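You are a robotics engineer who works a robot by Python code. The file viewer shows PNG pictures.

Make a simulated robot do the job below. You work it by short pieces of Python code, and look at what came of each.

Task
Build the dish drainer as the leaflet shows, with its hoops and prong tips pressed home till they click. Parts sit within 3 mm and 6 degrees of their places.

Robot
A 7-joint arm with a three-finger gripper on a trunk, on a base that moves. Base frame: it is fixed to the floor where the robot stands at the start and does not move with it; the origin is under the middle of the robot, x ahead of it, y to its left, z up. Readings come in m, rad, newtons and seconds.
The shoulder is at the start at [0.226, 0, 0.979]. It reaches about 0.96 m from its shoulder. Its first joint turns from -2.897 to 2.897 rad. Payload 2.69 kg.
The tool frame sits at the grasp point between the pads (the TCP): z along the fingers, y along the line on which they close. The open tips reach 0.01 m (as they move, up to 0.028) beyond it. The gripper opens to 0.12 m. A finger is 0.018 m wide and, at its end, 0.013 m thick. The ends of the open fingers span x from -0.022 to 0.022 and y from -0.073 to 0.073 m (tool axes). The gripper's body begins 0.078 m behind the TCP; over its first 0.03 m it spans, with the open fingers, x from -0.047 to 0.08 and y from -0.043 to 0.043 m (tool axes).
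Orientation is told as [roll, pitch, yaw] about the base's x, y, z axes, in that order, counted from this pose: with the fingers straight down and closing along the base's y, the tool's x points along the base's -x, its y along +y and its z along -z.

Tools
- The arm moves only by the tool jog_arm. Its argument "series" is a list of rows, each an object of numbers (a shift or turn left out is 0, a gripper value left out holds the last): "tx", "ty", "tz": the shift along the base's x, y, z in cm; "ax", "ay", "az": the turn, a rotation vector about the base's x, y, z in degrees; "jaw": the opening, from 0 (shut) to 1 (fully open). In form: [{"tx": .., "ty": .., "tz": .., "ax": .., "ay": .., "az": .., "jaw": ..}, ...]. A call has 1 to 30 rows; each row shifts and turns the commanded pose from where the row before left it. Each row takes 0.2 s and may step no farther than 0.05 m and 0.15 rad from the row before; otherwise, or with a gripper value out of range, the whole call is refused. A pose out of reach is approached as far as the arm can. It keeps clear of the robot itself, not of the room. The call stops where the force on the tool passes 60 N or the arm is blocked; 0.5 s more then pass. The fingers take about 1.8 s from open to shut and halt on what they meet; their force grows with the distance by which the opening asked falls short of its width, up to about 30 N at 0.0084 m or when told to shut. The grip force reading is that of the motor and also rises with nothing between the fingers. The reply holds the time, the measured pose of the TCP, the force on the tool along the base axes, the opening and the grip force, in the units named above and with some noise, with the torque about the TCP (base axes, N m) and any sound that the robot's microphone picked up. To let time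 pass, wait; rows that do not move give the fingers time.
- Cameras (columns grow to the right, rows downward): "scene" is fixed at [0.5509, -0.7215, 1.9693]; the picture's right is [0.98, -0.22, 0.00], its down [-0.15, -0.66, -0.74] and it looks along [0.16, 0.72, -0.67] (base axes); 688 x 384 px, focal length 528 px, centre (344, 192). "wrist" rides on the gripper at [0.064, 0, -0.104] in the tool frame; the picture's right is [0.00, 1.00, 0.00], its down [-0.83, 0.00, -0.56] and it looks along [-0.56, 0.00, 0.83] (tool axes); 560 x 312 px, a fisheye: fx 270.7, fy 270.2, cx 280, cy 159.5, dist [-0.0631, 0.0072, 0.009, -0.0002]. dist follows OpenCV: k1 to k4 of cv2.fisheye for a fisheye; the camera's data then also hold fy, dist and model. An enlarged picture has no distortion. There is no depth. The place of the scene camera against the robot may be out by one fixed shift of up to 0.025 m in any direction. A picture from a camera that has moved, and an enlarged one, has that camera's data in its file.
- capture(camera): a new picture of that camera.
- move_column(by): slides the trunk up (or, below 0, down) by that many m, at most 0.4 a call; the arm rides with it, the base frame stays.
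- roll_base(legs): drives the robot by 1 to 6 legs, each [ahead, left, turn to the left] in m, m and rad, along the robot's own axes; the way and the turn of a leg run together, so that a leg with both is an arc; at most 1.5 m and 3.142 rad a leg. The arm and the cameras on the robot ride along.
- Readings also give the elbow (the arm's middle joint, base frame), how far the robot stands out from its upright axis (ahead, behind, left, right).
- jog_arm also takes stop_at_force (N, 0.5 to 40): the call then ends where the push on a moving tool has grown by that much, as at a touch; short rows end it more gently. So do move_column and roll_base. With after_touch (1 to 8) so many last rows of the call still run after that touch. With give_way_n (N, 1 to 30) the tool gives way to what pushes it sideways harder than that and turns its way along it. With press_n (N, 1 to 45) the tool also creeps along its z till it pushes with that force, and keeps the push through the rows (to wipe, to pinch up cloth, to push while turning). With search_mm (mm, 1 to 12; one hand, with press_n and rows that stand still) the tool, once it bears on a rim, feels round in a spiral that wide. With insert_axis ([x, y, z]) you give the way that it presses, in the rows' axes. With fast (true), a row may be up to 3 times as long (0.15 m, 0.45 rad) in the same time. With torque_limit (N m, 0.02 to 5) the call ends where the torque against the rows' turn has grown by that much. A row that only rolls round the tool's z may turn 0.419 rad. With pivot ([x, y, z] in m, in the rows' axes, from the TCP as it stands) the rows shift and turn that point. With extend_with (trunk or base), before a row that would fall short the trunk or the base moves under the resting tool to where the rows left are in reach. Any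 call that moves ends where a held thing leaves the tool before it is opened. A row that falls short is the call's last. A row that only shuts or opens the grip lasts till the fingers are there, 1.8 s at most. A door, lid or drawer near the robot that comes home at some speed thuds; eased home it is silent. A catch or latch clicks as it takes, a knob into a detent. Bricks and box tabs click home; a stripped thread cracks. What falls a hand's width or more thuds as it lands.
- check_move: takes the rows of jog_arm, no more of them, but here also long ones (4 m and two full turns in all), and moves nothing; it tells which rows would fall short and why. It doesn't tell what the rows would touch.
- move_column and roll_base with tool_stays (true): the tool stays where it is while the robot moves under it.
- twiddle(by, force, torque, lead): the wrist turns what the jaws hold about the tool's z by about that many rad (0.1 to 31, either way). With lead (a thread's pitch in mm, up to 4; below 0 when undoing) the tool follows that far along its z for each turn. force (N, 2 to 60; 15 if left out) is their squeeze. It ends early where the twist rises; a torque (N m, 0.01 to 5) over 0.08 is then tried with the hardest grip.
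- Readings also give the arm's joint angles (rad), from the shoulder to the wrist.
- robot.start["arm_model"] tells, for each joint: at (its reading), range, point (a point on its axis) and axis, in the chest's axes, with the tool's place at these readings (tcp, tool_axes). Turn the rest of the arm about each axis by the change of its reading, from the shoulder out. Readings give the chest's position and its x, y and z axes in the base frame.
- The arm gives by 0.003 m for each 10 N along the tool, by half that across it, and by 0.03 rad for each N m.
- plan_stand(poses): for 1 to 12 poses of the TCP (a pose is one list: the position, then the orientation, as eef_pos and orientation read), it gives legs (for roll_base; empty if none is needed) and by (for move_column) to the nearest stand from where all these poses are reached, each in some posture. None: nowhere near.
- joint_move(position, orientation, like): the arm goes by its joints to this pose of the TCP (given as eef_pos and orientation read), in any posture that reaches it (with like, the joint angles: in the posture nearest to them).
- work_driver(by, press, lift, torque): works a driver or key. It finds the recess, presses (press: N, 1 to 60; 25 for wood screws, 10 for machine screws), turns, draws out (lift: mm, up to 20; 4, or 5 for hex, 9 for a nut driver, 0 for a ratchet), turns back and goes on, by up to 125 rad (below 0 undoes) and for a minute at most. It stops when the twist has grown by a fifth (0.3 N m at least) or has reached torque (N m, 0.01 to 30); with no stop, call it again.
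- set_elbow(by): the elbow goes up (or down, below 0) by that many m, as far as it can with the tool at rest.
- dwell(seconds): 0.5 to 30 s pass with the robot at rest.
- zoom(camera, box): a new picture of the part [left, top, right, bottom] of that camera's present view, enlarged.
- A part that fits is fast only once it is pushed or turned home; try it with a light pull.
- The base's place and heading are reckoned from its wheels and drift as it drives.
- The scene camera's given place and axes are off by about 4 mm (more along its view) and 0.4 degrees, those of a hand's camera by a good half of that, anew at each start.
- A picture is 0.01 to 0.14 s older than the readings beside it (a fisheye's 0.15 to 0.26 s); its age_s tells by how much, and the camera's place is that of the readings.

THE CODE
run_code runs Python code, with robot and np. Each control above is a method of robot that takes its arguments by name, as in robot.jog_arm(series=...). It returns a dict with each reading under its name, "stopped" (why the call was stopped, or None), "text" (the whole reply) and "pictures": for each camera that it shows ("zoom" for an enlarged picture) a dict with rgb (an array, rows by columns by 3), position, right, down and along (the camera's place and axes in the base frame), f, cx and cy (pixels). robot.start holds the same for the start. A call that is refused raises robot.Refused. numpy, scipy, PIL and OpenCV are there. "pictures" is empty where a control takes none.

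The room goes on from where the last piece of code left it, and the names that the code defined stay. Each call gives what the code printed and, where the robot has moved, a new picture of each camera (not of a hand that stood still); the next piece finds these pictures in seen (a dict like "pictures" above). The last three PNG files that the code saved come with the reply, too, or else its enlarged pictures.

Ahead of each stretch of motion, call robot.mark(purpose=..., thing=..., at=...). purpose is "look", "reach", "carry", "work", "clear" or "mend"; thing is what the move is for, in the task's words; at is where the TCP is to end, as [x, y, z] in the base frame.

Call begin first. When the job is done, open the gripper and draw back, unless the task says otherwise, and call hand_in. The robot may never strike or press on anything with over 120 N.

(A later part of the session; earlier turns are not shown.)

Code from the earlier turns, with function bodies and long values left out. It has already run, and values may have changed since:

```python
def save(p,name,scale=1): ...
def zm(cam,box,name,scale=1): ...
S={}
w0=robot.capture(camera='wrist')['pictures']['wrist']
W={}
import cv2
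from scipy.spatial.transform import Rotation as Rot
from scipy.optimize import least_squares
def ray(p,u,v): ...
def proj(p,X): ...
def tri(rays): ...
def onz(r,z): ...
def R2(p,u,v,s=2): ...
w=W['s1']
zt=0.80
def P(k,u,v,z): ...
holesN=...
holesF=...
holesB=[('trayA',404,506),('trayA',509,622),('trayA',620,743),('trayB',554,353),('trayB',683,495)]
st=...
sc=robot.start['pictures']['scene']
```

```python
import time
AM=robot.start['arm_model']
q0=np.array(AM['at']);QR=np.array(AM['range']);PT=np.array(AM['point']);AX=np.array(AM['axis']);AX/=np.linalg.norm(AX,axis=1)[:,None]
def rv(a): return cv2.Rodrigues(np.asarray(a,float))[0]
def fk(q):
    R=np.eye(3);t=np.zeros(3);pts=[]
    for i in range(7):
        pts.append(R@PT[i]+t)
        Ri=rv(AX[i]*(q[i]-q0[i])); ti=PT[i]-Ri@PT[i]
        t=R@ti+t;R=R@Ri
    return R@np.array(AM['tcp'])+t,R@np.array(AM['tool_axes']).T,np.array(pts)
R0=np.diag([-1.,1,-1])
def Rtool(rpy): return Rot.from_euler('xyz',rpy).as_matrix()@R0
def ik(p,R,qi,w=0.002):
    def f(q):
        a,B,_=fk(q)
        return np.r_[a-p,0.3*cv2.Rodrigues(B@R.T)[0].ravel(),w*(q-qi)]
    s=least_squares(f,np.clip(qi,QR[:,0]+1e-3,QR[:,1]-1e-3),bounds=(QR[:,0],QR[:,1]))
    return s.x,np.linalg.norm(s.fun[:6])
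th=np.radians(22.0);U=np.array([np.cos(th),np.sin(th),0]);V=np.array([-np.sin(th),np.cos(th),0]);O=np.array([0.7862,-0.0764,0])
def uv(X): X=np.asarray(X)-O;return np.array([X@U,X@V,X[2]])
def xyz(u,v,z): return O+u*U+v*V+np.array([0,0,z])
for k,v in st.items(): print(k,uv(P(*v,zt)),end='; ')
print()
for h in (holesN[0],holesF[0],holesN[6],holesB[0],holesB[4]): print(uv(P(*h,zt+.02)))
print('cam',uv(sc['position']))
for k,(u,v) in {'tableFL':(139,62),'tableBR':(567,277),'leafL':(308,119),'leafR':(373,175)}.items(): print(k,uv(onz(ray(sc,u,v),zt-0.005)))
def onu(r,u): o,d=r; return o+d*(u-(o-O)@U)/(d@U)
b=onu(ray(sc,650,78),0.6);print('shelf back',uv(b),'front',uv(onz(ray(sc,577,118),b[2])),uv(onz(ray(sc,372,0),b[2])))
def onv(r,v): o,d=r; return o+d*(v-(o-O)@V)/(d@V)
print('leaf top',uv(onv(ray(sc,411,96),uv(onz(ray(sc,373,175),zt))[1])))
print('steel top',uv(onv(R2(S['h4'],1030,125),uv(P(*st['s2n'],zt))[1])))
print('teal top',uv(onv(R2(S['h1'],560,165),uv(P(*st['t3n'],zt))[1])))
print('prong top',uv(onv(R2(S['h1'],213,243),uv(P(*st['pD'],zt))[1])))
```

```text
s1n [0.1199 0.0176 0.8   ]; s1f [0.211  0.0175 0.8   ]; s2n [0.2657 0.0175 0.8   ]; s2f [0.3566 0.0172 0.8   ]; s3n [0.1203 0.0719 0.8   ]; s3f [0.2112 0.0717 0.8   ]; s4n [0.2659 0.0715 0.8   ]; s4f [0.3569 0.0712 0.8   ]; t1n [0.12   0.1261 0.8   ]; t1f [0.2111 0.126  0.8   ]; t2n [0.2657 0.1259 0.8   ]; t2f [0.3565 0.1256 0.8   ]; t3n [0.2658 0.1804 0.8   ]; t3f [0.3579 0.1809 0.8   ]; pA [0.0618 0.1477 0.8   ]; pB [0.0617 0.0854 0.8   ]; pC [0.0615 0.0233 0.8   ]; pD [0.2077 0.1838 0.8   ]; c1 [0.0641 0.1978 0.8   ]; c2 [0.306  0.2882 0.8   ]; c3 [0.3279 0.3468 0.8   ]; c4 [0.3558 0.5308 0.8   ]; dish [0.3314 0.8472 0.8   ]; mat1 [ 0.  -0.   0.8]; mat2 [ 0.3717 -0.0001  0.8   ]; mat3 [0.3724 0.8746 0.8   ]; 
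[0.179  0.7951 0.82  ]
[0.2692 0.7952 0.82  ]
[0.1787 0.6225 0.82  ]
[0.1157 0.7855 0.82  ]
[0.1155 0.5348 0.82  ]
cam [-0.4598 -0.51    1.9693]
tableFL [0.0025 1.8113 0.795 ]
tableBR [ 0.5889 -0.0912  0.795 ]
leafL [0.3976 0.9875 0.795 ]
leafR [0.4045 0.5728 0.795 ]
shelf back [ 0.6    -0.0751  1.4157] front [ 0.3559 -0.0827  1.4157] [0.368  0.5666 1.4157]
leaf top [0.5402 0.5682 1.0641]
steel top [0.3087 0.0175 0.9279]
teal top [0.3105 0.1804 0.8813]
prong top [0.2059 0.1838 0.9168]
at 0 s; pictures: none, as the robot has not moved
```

```python
def segdist(a,b,c,d):
    t=np.linspace(0,1,30)[:,None];Pq=a+(b-a)*t
    e=d-c;s=np.clip(((Pq-c)@e)/(e@e),0,1)[:,None]
    return np.linalg.norm(Pq-c-s*e,axis=1).min()
cam=uv(sc['position'])
def swivels(Sh,tcp):
    Wr=np.array(tcp)+[0,0,0.2354];d=Wr-Sh;L=np.linalg.norm(d)
    if L>0.722: return []
    n=d/L;r=np.sqrt(0.362**2-L*L/4);a=np.cross(n,[0,0,1]);a/=np.linalg.norm(a);b=np.cross(a,n)
    out=[]
    for ang in range(-60,241,10):
        E=Sh+d/2+r*(np.cos(np.radians(ang))*a+np.sin(np.radians(ang))*b)
        if (E[2]-Sh[2])/0.362<np.sin(0.59) and (Wr[2]-E[2])/0.362<np.sin(0.435): out.append((ang,E,Wr))
    return out
T={'hoopfar':(0.311,0.0175,0.945),'hoopfarUp':(0.311,0.0175,1.06),'pC':(0.06,0.023,0.92),'h1':(0.224,0.795,0.95),'h1up':(0.224,0.795,1.03),'h4':(0.224,0.71,0.95),'h7':(0.224,0.62,0.90),'pr1':(0.116,0.785,0.94),'pr4':(0.116,0.6,0.94),'dish':(0.33,0.847,0.85),'div':(0.05,0.65,0.9)}
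for Sh in ([-0.16,0.40,1.03],[-0.16,0.33,1.03],[-0.16,0.40,0.98]):
    Sh=np.array(Sh);print('Sh',Sh)
    for k,t in T.items():
        sw=swivels(Sh,t);tg=np.array([t[0],t[1],0.825])
        print(k,' '.join('%d:%.0f'%(a,100*min(segdist(Sh,E,cam,tg),segdist(E,Wr,cam,tg))) for a,E,Wr in sw))
```

```text
Sh [-0.16  0.4   1.03]
hoopfar -20:14 -10:15 0:16 10:16 20:17 30:19 40:20 140:22 150:22 160:22 170:22 180:22 190:22 200:22
hoopfarUp 0:21 10:22 20:23 30:24 150:30 160:30 170:30 180:30
pC -10:14 0:14 10:15 20:16 30:17 150:18 160:18 170:18 180:18 190:18
h1 -20:8 -10:7 0:5 10:4 20:2 30:0 150:20 160:21 170:21 180:21 190:21 200:21
h1up -10:4 0:3 10:2 20:0 160:20 170:20 180:21 190:21
h4 -10:6 0:5 10:3 20:1 30:1 150:22 160:22 170:22 180:22 190:22
h7 -20:8 -10:7 0:5 10:3 20:1 30:2 150:23 160:23 170:23 180:23 190:22 200:22
pr1 -10:8 0:7 10:6 20:5 30:3 150:15 160:15 170:16 180:16 190:16
pr4 -10:4 0:3 10:2 20:0 160:16 170:16 180:16 190:16
dish -60:2 -50:1 -40:1 -30:2 -20:2 -10:3 0:3 10:3 20:1 30:1 40:3 50:5 60:7 70:9 80:11 90:13 100:15 110:16 120:18 130:18 140:18 150:18 160:18 170:17 180:17 190:16 200:15 210:14 220:13 230:12 240:10
div -10:4 0:4 10:3 20:2 160:11 170:11 180:11 190:11
Sh [-0.16  0.33  1.03]
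hoopfar -20:11 -10:11 0:12 10:13 20:15 30:16 150:22 160:22 170:22 180:22 190:22 200:22
hoopfarUp 0:16 10:18 20:19 160:30 170:30 180:30
pC -10:11 0:12 10:14 20:15 160:18 170:18 180:18 190:18
h1 -20:8 -10:8 0:7 10:5 20:4 30:2 40:1 140:17 150:18 160:19 170:19 180:20 190:20 200:19
h1up -10:4 0:4 10:3 20:2 30:1 150:17 160:17 170:18 180:18 190:18
h4 -10:8 0:6 10:5 20:3 30:1 150:20 160:21 170:21 180:21 190:21
h7 -20:10 -10:8 0:7 10:5 20:3 30:1 150:22 160:22 170:22 180:22 190:21 200:20
pr1 -20:11 -10:10 0:10 10:9 20:7 30:6 150:14 160:15 170:16 180:16 190:16 200:17
pr4 -10:6 0:5 10:4 20:3 160:15 170:15 180:15 190:15
dish -60:4 -50:3 -40:3 -30:3 -20:2 -10:2 0:2 10:2 20:3 30:3 40:4 50:5 60:6 70:7 80:8 90:9 100:10 110:10 120:11 130:11 140:12 150:12 160:12 170:12 180:11 190:11 200:11 210:10 220:9 230:9 240:8
div -20:8 -10:8 0:7 10:6 20:5 30:4 150:11 160:12 170:12 180:12 190:12 200:12
Sh [-0.16  0.4   0.98]
hoopfar -10:15 0:15 10:16 20:17 30:18 150:22 160:22 170:22 180:22 190:22
hoopfarUp 10:22 20:23 160:29 170:29
pC -10:13 0:14 10:15 20:16 160:18 170:18 180:18 190:18
h1 -10:8 0:7 10:6 20:4 160:22 170:22 180:23 190:22
h1up 0:4 10:3 20:2 160:21 170:21 180:21
h4 -10:8 0:7 10:5 20:3 160:23 170:24 180:24 190:24
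h7 -10:9 0:7 10:5 20:3 160:23 170:23 180:23 190:22
pr1 -10:10 0:9 10:8 20:7 160:17 170:18 180:18 190:18
pr4 -10:6 0:5 10:4 20:3 160:18 170:18 180:18 190:18
dish -40:0 -30:1 -20:2 -10:2 0:2 10:2 20:2 30:0 40:2 50:4 60:6 70:8 80:10 90:12 100:14 110:16 120:17 130:17 140:17 150:17 160:17 170:16 180:16 190:15 200:14 210:13 220:12
div -10:7 0:6 10:6 20:5 160:13 170:13 180:13 190:13
at 0 s; pictures: none, as the robot has not moved
```

```python
pairs=[(R2(w,623,178),R2(S['h2'],263,157)),(R2(w,629,276),R2(S['h1'],213,243)),(R2(w,627,198),R2(S['cup'],948,676)),(R2(w,692,198),R2(S['cup'],871,504)),(R2(w,930,169),R2(S['cup'],532,78)),(R2(w,886,126),R2(S['trayB'],1328,380))]
def f(x):
    r=[]
    for a,b in pairs:
        d=rv(x[3:6])@b[1];o=b[0]+x[:3];n=np.cross(a[1],d);n/=np.linalg.norm(n);r.append((o-a[0])@n/0.003)
    return np.r_[r,x[:3]/0.014,x[3:]/0.006]
s=least_squares(f,np.zeros(6));print(s.x,s.fun)
for a,b in pairs: print(uv(tri([a,(b[0]+s.x[:3],rv(s.x[3:])@b[1])])[0]),uv(tri([a,b])[0]))
ql=np.array([-1.71,1.874,1.049,1.74,-1.997,-2.0,-0.209])
print(fk(ql)[:2])
Sh=np.array([-0.17,0.40,1.03])
for k,t in T.items():
    for yaw in (0,90,-90):
        p=np.array(t)-Sh+[0.1,0,0]
        a=np.arctan2(t[1]-Sh[1],t[0]-Sh[0]);qi=np.array([-a-0.8,1.87,1.05,1.5,-2.0,-1.9,0.0])
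        best=None
        for q7 in (-2,0,2):
            qi[6]=q7;q,e=ik(p,Rtool([0,0,np.radians(yaw)]),qi,1e-4)
            if best is None or e<best[1]: best=(q,e)
        print(k,yaw,best[0].round(2),round(best[1],4))
```

```text
[-0.0214  0.0112  0.0069  0.0039  0.0041  0.0055] [-0.1195  0.0673 -0.0638  0.2695 -0.51   -0.025  -1.5278  0.7993  0.4931  0.6543  0.6853  0.9242]
[0.0372 0.1726 0.9308] [0.0575 0.1667 0.9179]
[0.1815 0.2085 0.9297] [0.2038 0.2024 0.9173]
[0.2794 0.3135 0.8305] [0.3031 0.3085 0.8162]
[0.3008 0.3707 0.8315] [0.3224 0.3645 0.819 ]
[0.3263 0.5541 0.8326] [0.3402 0.5417 0.826 ]
[0.2626 0.5126 0.82  ] [0.2766 0.5005 0.8132]
(array([0.4046, 0.3047, 0.0529]), array([[-1.    , -0.0025,  0.0025],
       [-0.0025,  1.    , -0.0016],
       [-0.0025, -0.0016, -1.    ]]))
hoopfar 0 [ 0.09  1.63  1.22  1.21 -1.5  -1.91 -1.29] 0.0
hoopfar 90 [ 0.05  1.9   1.63  1.21 -1.9  -1.64 -2.83] 0.0
hoopfar -90 [ 0.09  1.62  1.22  1.21 -1.5  -1.91  0.28] 0.0
hoopfarUp 0 [ 0.17  1.85  1.23  0.97 -1.63 -2.01 -1.21] 0.0
hoopfarUp 90 [ 0.14  2.08  1.65  0.97 -2.04 -1.79 -2.72] 0.0
hoopfarUp -90 [ 0.16  1.87  1.27  0.97 -1.67 -1.98  0.37] 0.0
pC 0 [ 0.08  1.54  1.22  1.96 -1.68 -1.91 -2.06] 0.0
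pC 90 [ 0.11  1.46  1.15  1.96 -1.62 -2.    2.65] 0.0
pC -90 [ 0.08  1.55  1.22  1.96 -1.69 -1.9  -0.48] 0.0
h1 0 [-1.5   1.62  1.22  1.48 -1.59 -1.93  0.01] 0.0
h1 90 [-1.51  1.64  1.25  1.48 -1.62 -1.9  -1.56] 0.0
h1 -90 [-1.49  1.6   1.19  1.48 -1.56 -1.95  1.58] 0.0
h1up 0 [-1.46  1.77  1.18  1.35 -1.69 -1.99  0.05] 0.0
h1up 90 [-1.52  1.94  1.38  1.35 -1.9  -1.82 -1.48] 0.0
h1up -90 [-1.46  1.76  1.17  1.35 -1.69 -2.    1.62] 0.0
h4 0 [-1.54  1.75  1.33  1.71 -1.79 -1.78 -0.22] 0.0
h4 90 [-1.57  1.91  1.46  1.71 -1.93 -1.62 -1.74] 0.0
h4 -90 [-1.49  1.6   1.2   1.71 -1.66 -1.94  1.33] 0.0
h7 0 [-1.44  1.5   1.24  1.95 -1.63 -1.91 -0.5 ] 0.0
h7 90 [-1.44  1.49  1.24  1.95 -1.62 -1.91 -2.07] 0.0
h7 -90 [-1.44  1.5   1.24  1.95 -1.63 -1.91  1.07] 0.0
pr1 0 [-1.81  1.59  1.21  1.81 -1.68 -1.91 -0.02] 0.0
pr1 90 [-1.87  1.84  1.4   1.81 -1.87 -1.66 -1.54] 0.0
pr1 -90 [-1.79  1.54  1.17  1.81 -1.64 -1.97  1.54] 0.0
pr4 0 [-1.78  1.78  1.23  2.24 -1.95 -1.7  -0.52] 0.0
pr4 90 [-1.86  2.07  1.35  2.24 -2.1  -1.42 -1.96] 0.0
pr4 -90 [-1.7   1.59  1.14  2.24 -1.86 -1.9   0.98] 0.0
dish 0 [-1.16  1.46  1.16  0.95 -1.23 -1.83  0.28] 0.0
dish 90 [-1.18  1.5   1.25  0.95 -1.32 -1.79 -1.3 ] 0.0
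dish -90 [-1.16  1.47  1.17  0.95 -1.24 -1.83  1.85] 0.0
div 0 [-2.    1.58  1.24  2.33 -1.81 -1.8  -0.36] 0.0
div 90 [-1.97  1.5   1.2   2.33 -1.78 -1.89 -1.95] 0.0
div -90 [-1.94  1.44  1.17  2.33 -1.76 -1.95  1.18] 0.0
at 0 s; pictures: none, as the robot has not moved
```

```python
LOG=[]
def show(r):
    global last
    last=r;LOG.append(r)
    keys=['time_s','eef_pos','orientation','wrist_force','torque','opening','grasp_force']
    print(' | '.join(f"{k}:{r.get(k)}" for k in keys),'| stopped:',r.get('stopped'))
    for ln in r['text'].split('\n'):
        if not any(ln.startswith(k) for k in keys+['joint angles','elbow','trunk travel','robot x','stands out','chest']): print('   >',ln)
    return r
robot.mark(purpose='reach',thing='first steel hoop',at=[0.80,0.10,1.08])
r=show(robot.move_column(by=0.045));print(r['text'])
ch=np.array(r['chest position'])
tp=np.array([0.51,-0.24,1.085])
ql,e=ik(tp-ch,Rtool([0,0,0]),np.array([-0.1,1.95,1.2,1.85,-2.0,-1.85,-1.7]),1e-4);print(ql,e,fk(ql)[2][3]+ch)
r=show(robot.joint_move(position=tp.tolist(),orientation=[0,0,0.008],like=ql.tolist()));print(r['text'])
```

```text
time_s:1.2 | eef_pos:[0.5318, -0.3051, 1.0776] | orientation:[0.0, -0.002, -0.002] | wrist_force:[-0.4, 0.1, -0.4] | torque:[-0.01, 0.0, -0.01] | opening:0.12 | grasp_force:0.1 | stopped: None
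time_s: 1.2
eef_pos: [0.5318, -0.3051, 1.0776]
orientation: [0.0, -0.002, -0.002]
wrist_force: [-0.4, 0.1, -0.4]
torque: [-0.01, 0.0, -0.01]
opening: 0.12
grasp_force: 0.1
joint angles: [1.709, 1.874, -1.049, 1.738, 1.997, -2.0, 0.209]
elbow: [0.2078, -0.3383, 1.148]
trunk travel left (down, up): [-0.601, 0.012]
robot x, y, heading: [-0.0021, 0.0016, 0.008]
stands out: [0.578, 0.306, 0.306, 0.406]
chest position: [0.1255, 0.0001, 1.0245]
chest axes: [[1.0, 0.0, -0.0001], [0.0, 1.0, 0.0], [0.0001, 0.0, 1.0]]
[-0.3999  1.9984  1.03    1.9026 -2.1805 -1.8837 -1.722 ] 9.831855667998952e-09 [0.532  0.0969 1.1905]
Traceback (most recent call last):
  File "code11", line 16, in <module>
    r=show(robot.joint_move(position=tp.tolist(),orientation=[0,0,0.008],like=ql.tolist()));print(r['text'])
           ~~~~~~~~~~~~~~~~^^^^^^^^^^^^^^^^^^^^^^^^^^^^^^^^^^^^^^^^^^^^^^^^^^^^^^^^^^^^^^^
Refused: it found no way there; nothing moved
at 1 s; pictures: scene, wrist
```

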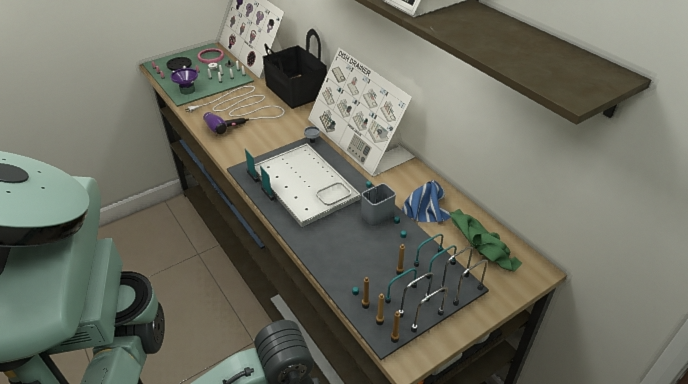

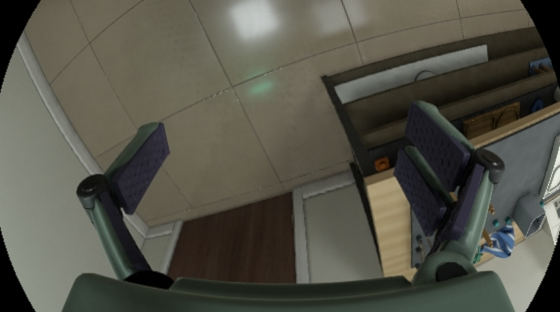

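```python
W['s2']=zm('wrist',[400,170,560,300],'z2.png',2)
tp=xyz(0.142,0.10,1.045);Rt=Rtool([0,0,th])
ql,e=ik(tp-ch,Rt,np.array([-0.3,1.93,1.5,0.5,-1.7,-1.93,-0.7]),1e-4);print(tp,ql,e,fk(ql)[2][3]+ch)
robot.mark(purpose='reach',thing='first steel hoop',at=tp.tolist())
try:
    r=show(robot.joint_move(position=tp.tolist(),orientation=[0,0,th],like=ql.tolist()));print(r['text'])
except robot.Refused as ex: print('refused',ex)
```

```text
[0.8804 0.0695 1.045 ] [-0.4418  1.9252  1.4598  0.6292 -1.6991 -1.9195 -0.6137] 1.4284241029756813e-09 [0.5444 0.1122 1.1532]
refused it found no way there; nothing moved
at 1 s; pictures: scene, wrist, z2.png
```

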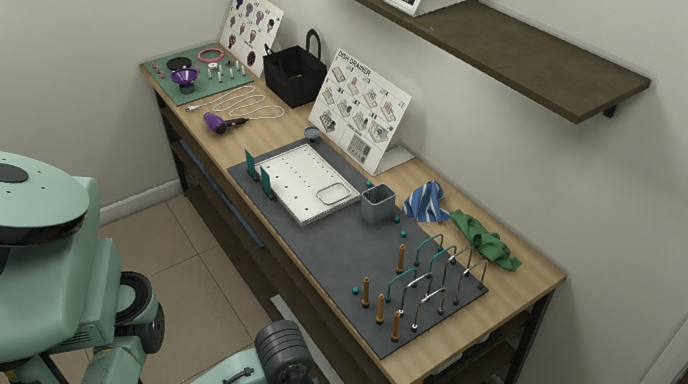

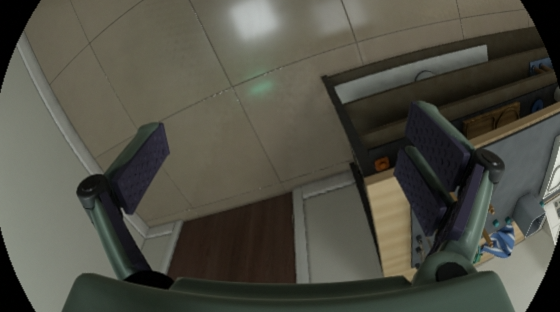

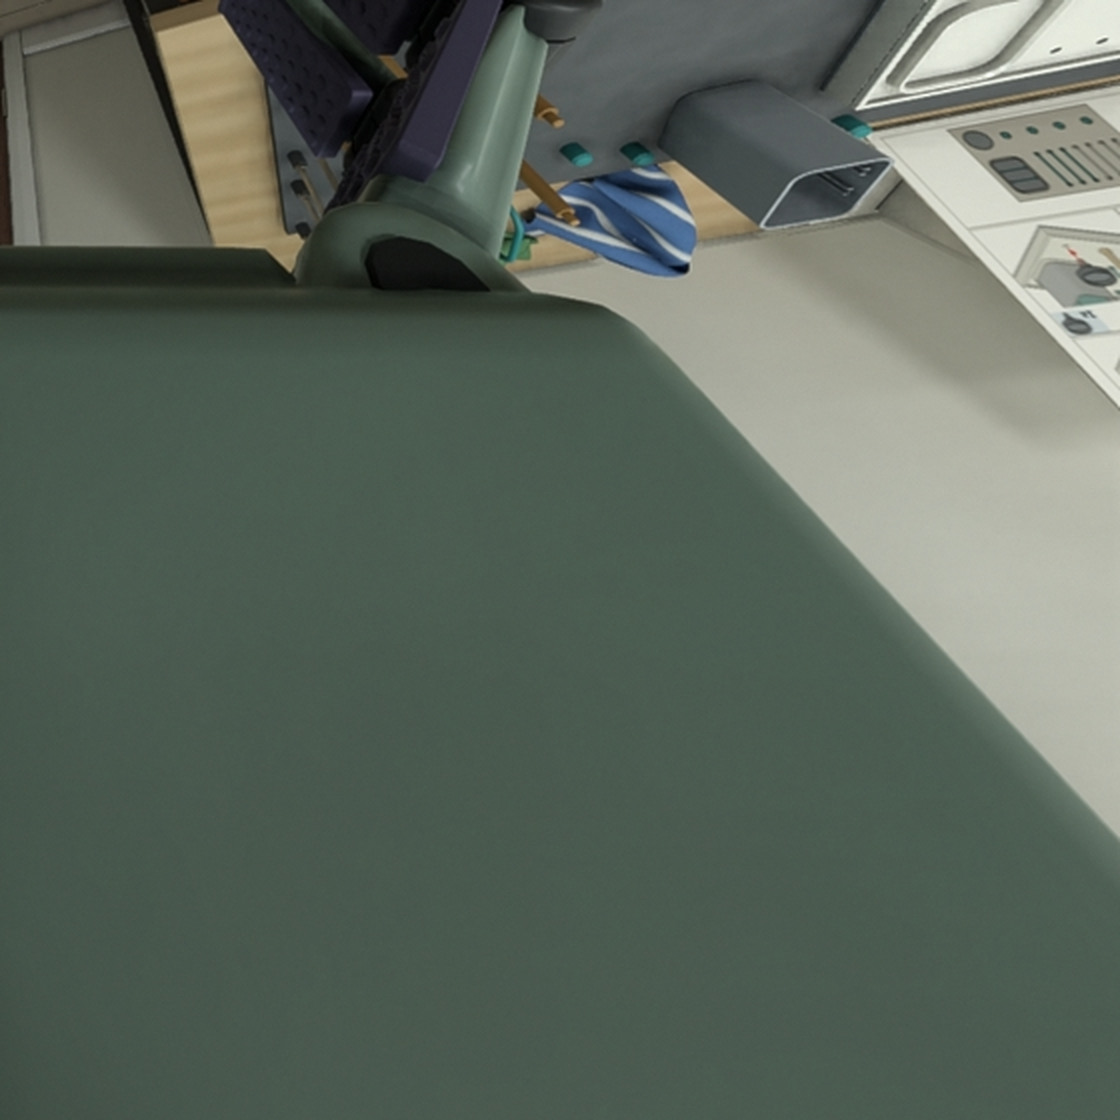

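```python
tA=xyz(0.125,0.06,1.06)
qa,e=ik(tA-ch,Rt,np.array([0.2,1.95,-1.5,0.4,1.7,-1.93,-0.7]),1e-4);print(tA,qa,e,fk(qa)[2][3]+ch)
for s in np.linspace(0,1,9):
    p,R,pts=fk(qa+(ql-qa)*s);print(round(s,2),uv(p+ch),R[:,2],pts[3]+ch)
def cur():
    return np.array(last['eef_pos'],float),Rtool(last['orientation'])
def path_rows(wps,vmax=0.045,wmax=0.13,blend=0.03,jaw=None,start=None,acc=0.02,jaw_span=(0,1)):
    """wps: list of (pos,R). smooth rows from the present pose"""
    p0,Rs=start if start is not None else cur()
    Ps=[p0]+[np.array(w[0],float) for w in wps]
    Rl=[Rs]
    for w in wps: Rl.append(w[1] if w[1] is not None else Rl[-1])
    X=np.array([np.r_[p,Rot.from_matrix(R@Rs.T).as_rotvec()*vmax/wmax] for p,R in zip(Ps,Rl)])
    def nrm(d): return max(np.linalg.norm(d[:3]),np.linalg.norm(d[3:]))
    pts=[X[0]]
    bl=blend if hasattr(blend,'__len__') else [blend]*len(X)
    for i in range(1,len(X)-1):
        a,b=X[i-1]-X[i],X[i+1]-X[i]
        ra=min(bl[i-1],0.5*nrm(a));rb=min(bl[i-1],0.5*nrm(b))
        A=X[i]+a/max(nrm(a),1e-9)*ra;B=X[i]+b/max(nrm(b),1e-9)*rb
        for t in np.linspace(0,1,9): pts.append((1-t)**2*A+2*t*(1-t)*X[i]+t*t*B)
    pts.append(X[-1]);pts=np.array(pts)
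    s=np.r_[0,np.cumsum([nrm(d) for d in np.diff(pts,axis=0)])];L=s[-1]
    n=1
    while True:
        k=np.arange(n);v=np.minimum(vmax,np.minimum((k+1)*acc,(n-k)*acc*0.75))
        if v.sum()>=L or n>=60: break
        n+=1
    ss=np.r_[0,np.cumsum(v)]*L/v.sum()
    Y=np.array([np.interp(ss,s,pts[:,j]) for j in range(6)]).T
    rows=[];j0=last['opening']/0.12
    for i in range(n):
        d=(Y[i+1,:3]-Y[i,:3])*100
        a=np.degrees((Rot.from_rotvec(Y[i+1,3:]*wmax/vmax)*Rot.from_rotvec(Y[i,3:]*wmax/vmax).inv()).as_rotvec())
        row=dict(tx=float(d[0]),ty=float(d[1]),tz=float(d[2]),ax=float(a[0]),ay=float(a[1]),az=float(a[2]))
        if jaw is not None and (i+1)/n>jaw_span[0]: row['jaw']=float(jaw)
        rows.append(row)
    return rows
rows=path_rows([(tA,Rt)]);print(len(rows))
print(robot.check_move(series=rows)['text'])
```

```text
[0.8796 0.0261 1.06  ] [ 0.2873  1.9646 -1.5126  0.6035  1.7569 -1.9247 -0.0227] 1.7638538054961945e-08 [ 0.5536 -0.0601  1.1645]
0.0 [0.125 0.06  1.06 ] [-0.  0. -1.] [ 0.5536 -0.0601  1.1645]
0.12 [0.1589 0.0932 1.1335] [ 0.2334 -0.0164 -0.9722] [ 0.553  -0.0322  1.1746]
0.25 [0.1743 0.1082 1.2062] [ 0.4269  0.0071 -0.9043] [ 0.5506 -0.0094  1.1829]
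0.38 [0.1747 0.1016 1.2608] [ 0.5502  0.034  -0.8343] [0.5481 0.0094 1.188 ]
0.5 [0.168  0.0786 1.2817] [ 0.5945  0.0477 -0.8027] [0.5467 0.026  1.1889]
0.62 [0.1617 0.0534 1.2619] [ 0.5576  0.053  -0.8284] [0.5467 0.0427 1.1855]
0.75 [0.1579 0.0428 1.2057] [ 0.4376  0.057  -0.8973] [0.5474 0.0617 1.1777]
0.88 [0.153  0.058  1.1274] [ 0.2414  0.0493 -0.9692] [0.5473 0.0846 1.1666]
1.0 [0.142 0.1   1.045] [ 0.  0. -1.] [0.5444 0.1122 1.1532]
13
every row is in reach
at 1 s; pictures: scene, wrist
```

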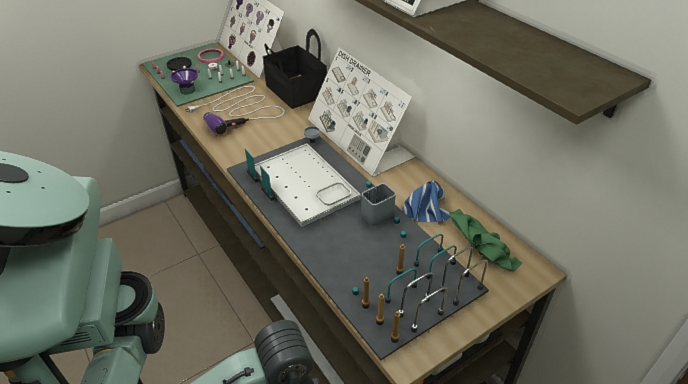

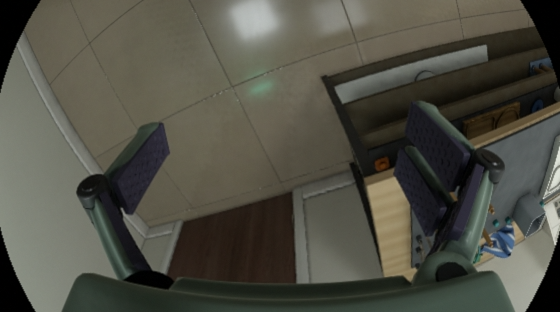

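```python
def stretch(u0,v,z,qi,q4):
    for u in np.arange(u0,u0+0.15,0.001):
        q,e=ik(xyz(u,v,z)-ch,Rt,qi,1e-4);qi=q
        if q[3]<q4: return xyz(u,v,z),q
tA,qa=stretch(0.12,0.0,1.06,qa,0.46)
tB,qb=stretch(0.13,0.10,1.045,ql,0.43)
print(uv(tA),qa,uv(tB),qb)
for s in np.linspace(0,1,5):
    p,R,pts=fk(qa+(qb-qa)*s);print(round(s,2),uv(p+ch),uv(pts[5]+ch))
rows=path_rows([(tA,Rt)]);cm=robot.check_move(series=rows)['text'];print(cm)
if 'every row' in cm:
    robot.mark(purpose='reach',thing='first steel hoop',at=tB.tolist())
    r=show(robot.jog_arm(series=rows));print(r['joint angles'],r['chest position'],r['elbow'])
```

```text
[ 0.12 -0.    1.06] [ 0.1523  1.958  -1.5927  0.1953  1.6708 -1.9435 -0.3262] [0.156 0.1   1.045] [-0.3339  1.9405  1.5593  0.4156 -1.7157 -1.9124 -0.4927]
0.0 [0.1191 0.0004 1.0596] [0.1184 0.0007 1.295 ]
0.25 [0.1612 0.0569 1.1198] [0.1227 0.0818 1.3507]
0.5 [0.1753 0.0724 1.1677] [0.1055 0.1028 1.3905]
0.75 [0.1705 0.0665 1.1432] [0.1106 0.0853 1.37  ]
1.0 [0.156 0.1   1.045] [0.156  0.1    1.2804]
every row is in reach
time_s:4.2 | eef_pos:[0.8947, -0.0304, 1.0627] | orientation:[0.005, 0.0, 0.381] | wrist_force:[-0.5, -0.1, 0.2] | torque:[0.01, 0.02, 0.02] | opening:0.12 | grasp_force:0.1 | stopped: None
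   > joints allow a turn about the tool's z of: [0.0, -0.349]
[0.11, 1.962, -1.644, 0.115, 1.695, -1.951, -0.367] [0.1258, 0.0008, 1.0248] [0.5633, -0.0028, 1.1606]
at 4 s; pictures: scene, wrist
```

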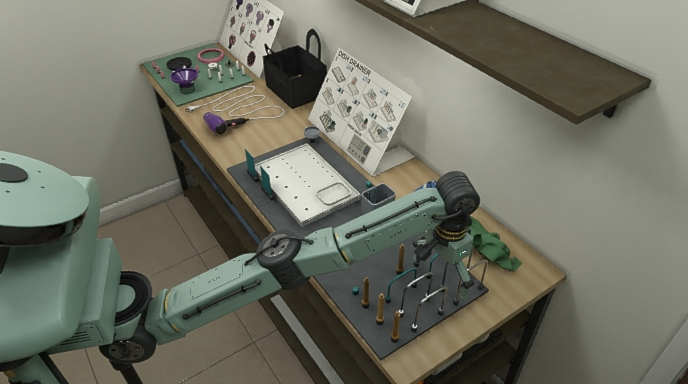

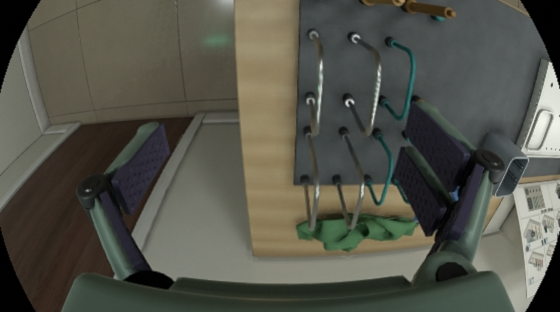

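```python
def wz(box,name=None,scale=1):
    r=robot.zoom(camera='wrist',box=box);p=r['pictures']['zoom']
    p['eef']=np.array(last['eef_pos']);p['ori']=np.array(last['orientation'])
    if name: save(p,name,scale)
    return p
W['a1']=wz([270,0,470,200],'z1.png',2)
print(W['a1']['f'],W['a1']['position'],W['a1']['along'])
tB=xyz(0.135,0.10,1.045)
qb,e=ik(tB-ch,Rt,ql,1e-4);print(qb)
try:
    r=show(robot.joint_move(position=tB.tolist(),orientation=[0,0,th],like=qb.tolist()));print(r['joint angles'],r['chest position'],r['elbow'])
except robot.Refused as ex: print('refused',ex)
```

```text
492.5 [ 0.836  -0.0581  1.1654] [ 0.5126  0.2142 -0.8315]
[-0.4787  1.9248  1.4469  0.7035 -1.7157 -1.9171 -0.6561]
time_s:9.8 | eef_pos:[0.8747, 0.0676, 1.0447] | orientation:[-0.001, -0.004, 0.386] | wrist_force:[-0.3, -0.4, 0.1] | torque:[0.02, -0.02, 0.05] | opening:0.12 | grasp_force:0.1 | stopped: None
[-0.483, 1.904, 1.391, 0.717, -1.663, -1.934, -0.667] [0.1256, 0.001, 1.0251] [0.5411, 0.1261, 1.1467]
at 10 s; pictures: scene, wrist, z1.png
```

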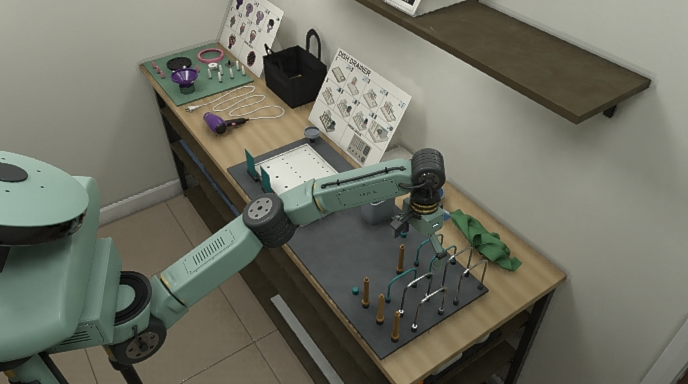

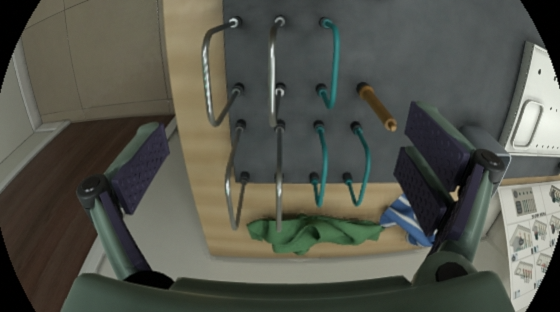

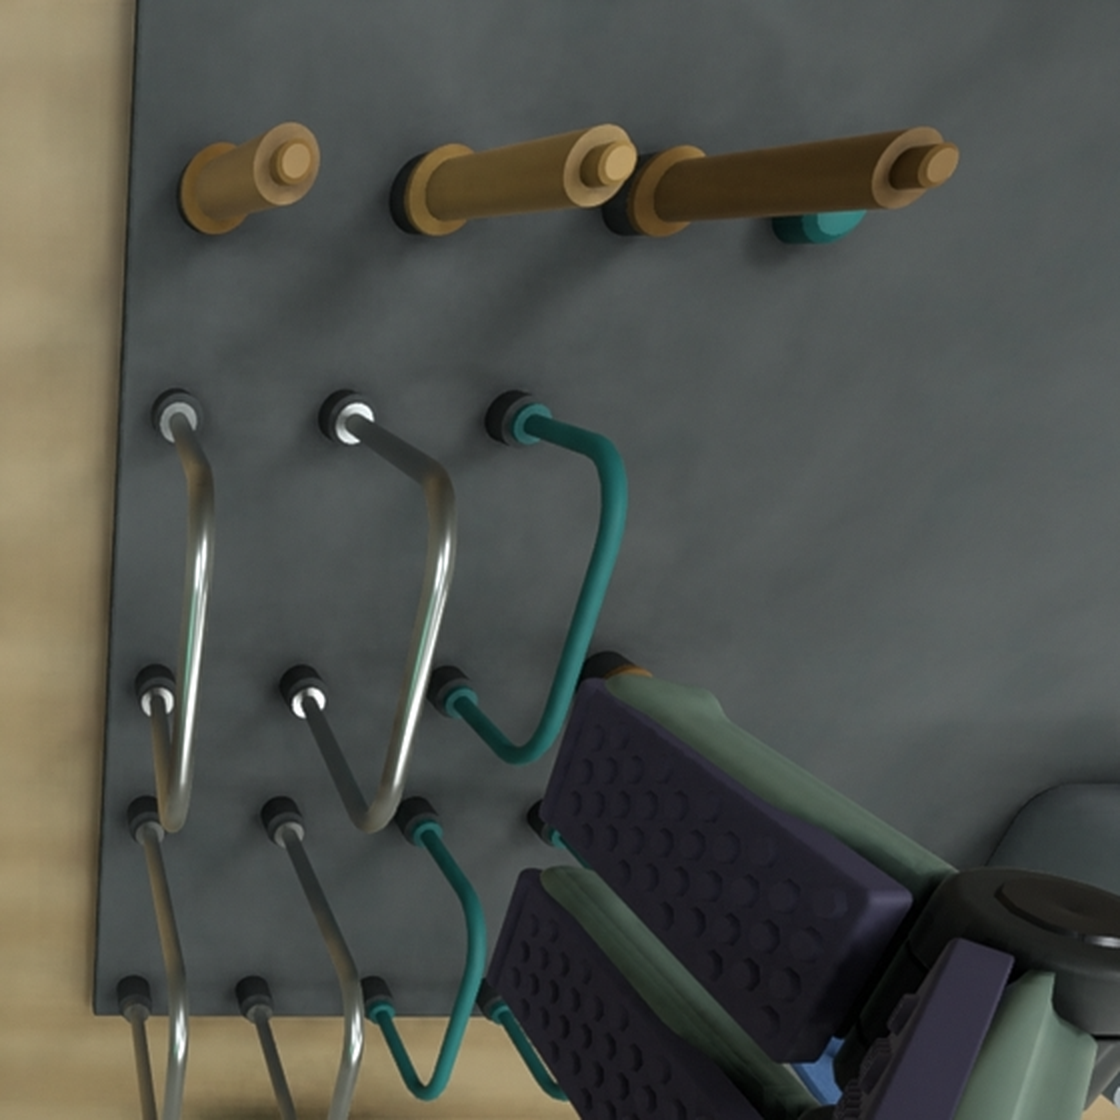

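```python
W['b1']=wz([190,0,400,200],'z1.png',2)
W['b2']=wz([150,0,450,40],'z2.png',2)
print(W['b1']['f'],W['b1']['cx'],W['b1']['cy'],W['b2']['f'],W['b2']['cx'],W['b2']['cy'])
```

```text
568.7 233.4 450.5 361.0 228.8 522.3
at 10 s; pictures: z1.png, z2.png
```

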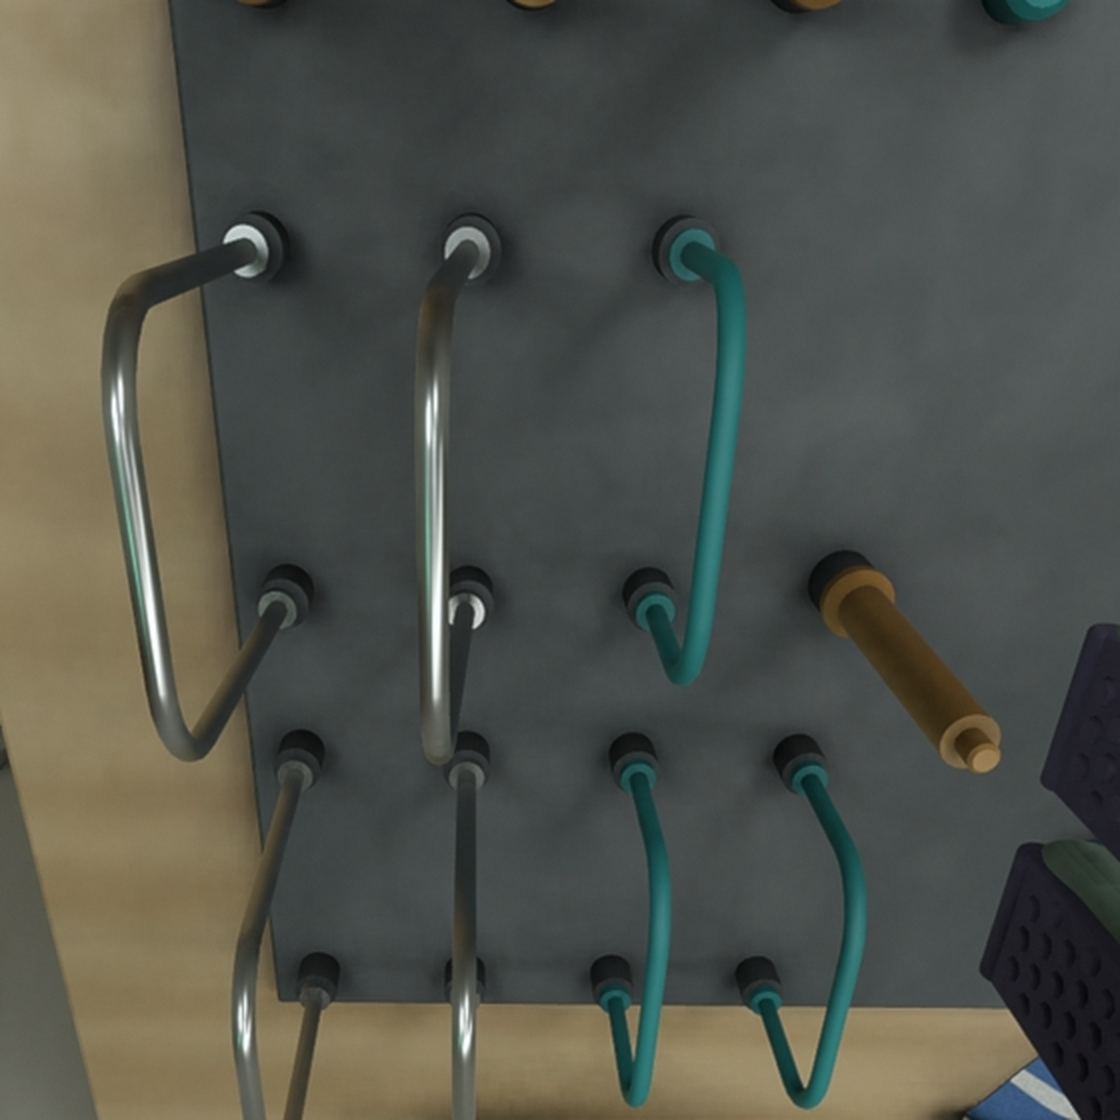

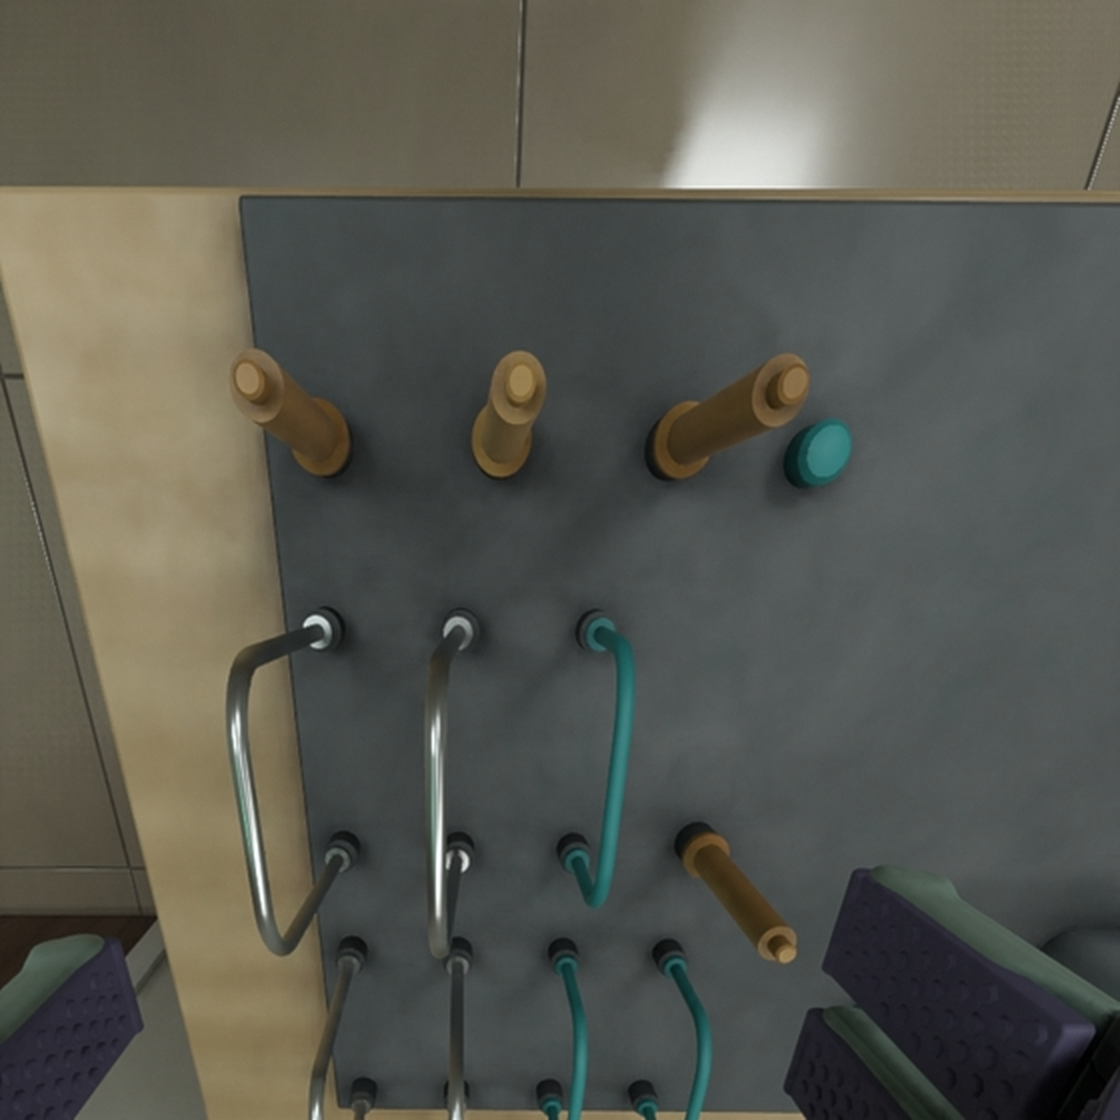

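```python
for a,b in (((293,160),(249,381)),((617,160),(521,383)),((940,163),(793,385))):
    X,e=tri([R2(W['a1'],*a),R2(W['b2'],*b)]);print(uv(X),e)
for a,b in (((178,421),(246,251)),((353,423),(466,250)),((532,425),(692,254)),((157,702),(278,609)),((308,703),(466,612))):
    X,e=tri([R2(W['a1'],*a),R2(W['b1'],*b)]);print(uv(X),e)
print('edge',uv(onz(R2(W['b2'],240,187),0.81)),uv(onz(R2(W['b2'],1100,190),0.81)))
goal=xyz(-0.41,0.42,0)
x0,y0,h0=last['robot x, y, heading']
d=Rot.from_euler('z',-h0).apply(goal-[x0,y0,0])[:2];wv=th-h0
M=np.array([[np.sin(wv),-(1-np.cos(wv))],[1-np.cos(wv),np.sin(wv)]])/wv
leg=np.linalg.solve(M,d);print(goal,leg,wv)
```

```text
[0.0361 0.0492 0.9191] [2.8989843612175894e-05, 2.898984361214807e-05]
[0.036  0.1135 0.9193] [0.00024628567881192687, 0.00024628567881182197]
[0.0361 0.1776 0.92  ] [0.000247138094812734, 0.00024713809481270515]
[0.095  0.043  0.8196] [0.00013192430374208666, 0.00013192430374207306]
[0.0948 0.0983 0.8202] [0.00026191817673568775, 0.0002619181767355103]
[0.0952 0.1551 0.8201] [0.00012542774701869227, 0.00012542774701863275]
[0.1878 0.0429 0.8196] [9.0965915755443e-05, 9.09659157556029e-05]
[0.1883 0.0988 0.8191] [8.753317199795776e-05, 8.753317199827172e-05]
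edge [-0.0258  0.0296  0.81  ] [-0.0263  0.2995  0.81  ]
[0.2487 0.1594 0.    ] [0.2784 0.1066] 0.3759724354387525
at 10 s; pictures: none, as the robot has not moved
```

```python
goal=xyz(-0.41,0.44,0)
d=Rot.from_euler('z',-h0).apply(goal-[x0,y0,0])[:2]
leg=np.linalg.solve(M,d)
robot.mark(purpose='reach',thing='first steel hoop',at=tB.tolist())
r=show(robot.roll_base(legs=[[float(leg[0]),float(leg[1]),float(wv)]],tool_stays=True));print(r['text'])
```

```text
time_s:16.4 | eef_pos:[0.8783, 0.0697, 1.0463] | orientation:[0.002, -0.003, 0.386] | wrist_force:[-0.8, 0.2, 0.6] | torque:[-0.01, -0.03, 0.0] | opening:0.12 | grasp_force:0.1 | stopped: None
time_s: 16.4
eef_pos: [0.8783, 0.0697, 1.0463]
orientation: [0.002, -0.003, 0.386]
wrist_force: [-0.8, 0.2, 0.6]
torque: [-0.01, -0.03, 0.0]
opening: 0.12
grasp_force: 0.1
joint angles: [-0.162, 2.012, 1.265, 1.709, -2.061, -1.784, -1.676]
elbow: [0.7505, 0.393, 1.1895]
trunk travel left (down, up): [-0.602, 0.011]
robot x, y, heading: [0.2491, 0.1737, 0.378]
stands out: [0.627, 0.306, 0.306, 0.413]
chest position: [0.3661, 0.2223, 1.0265]
chest axes: [[0.9293, 0.3693, 0.0002], [-0.3693, 0.9293, 0.0001], [-0.0001, -0.0002, 1.0]]
at 16 s; pictures: scene, wrist
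```

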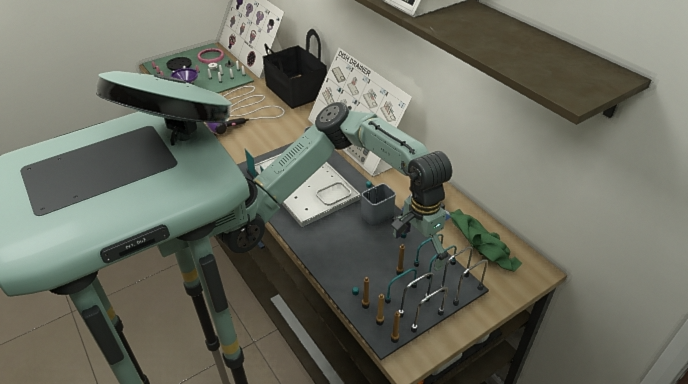

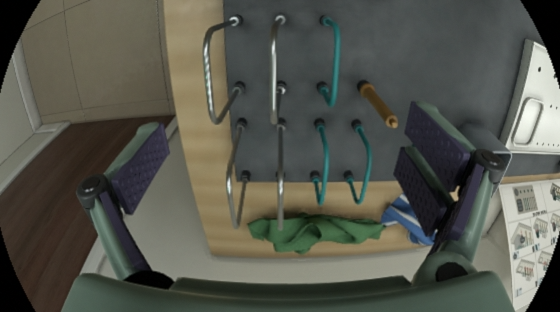

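```python
for i in range(6):
    r=robot.capture(camera='wrist');p=r['pictures']['wrist']
    print(r.get('time_s'),r.get('eef_pos'),r.get('orientation'),p['position'],p['along'],p['right'])
print(r['text'])
W['c1']=wz([190,0,400,200],'z1.png',2)
W['c2']=wz([150,0,450,40],'z2.png',2)
W['c3']=wz([480,40,560,160],'z3.png',2)
```

```text
None None None [0.8202 0.0429 1.1505] [ 0.5148  0.2134 -0.8304] [-0.3812  0.9245  0.0012]
None None None [0.8202 0.0429 1.1505] [ 0.5148  0.2134 -0.8304] [-0.3812  0.9245  0.0012]
None None None [0.8202 0.0429 1.1505] [ 0.5148  0.2134 -0.8304] [-0.3812  0.9245  0.0012]
None None None [0.8202 0.0429 1.1505] [ 0.5148  0.2134 -0.8304] [-0.3812  0.9245  0.0012]
None None None [0.8202 0.0429 1.1505] [ 0.5148  0.2134 -0.8304] [-0.3812  0.9245  0.0012]
None None None [0.8202 0.0429 1.1505] [ 0.5148  0.2134 -0.8304] [-0.3812  0.9245  0.0012]
taken
at 16 s; pictures: z1.png, z2.png, z3.png
```

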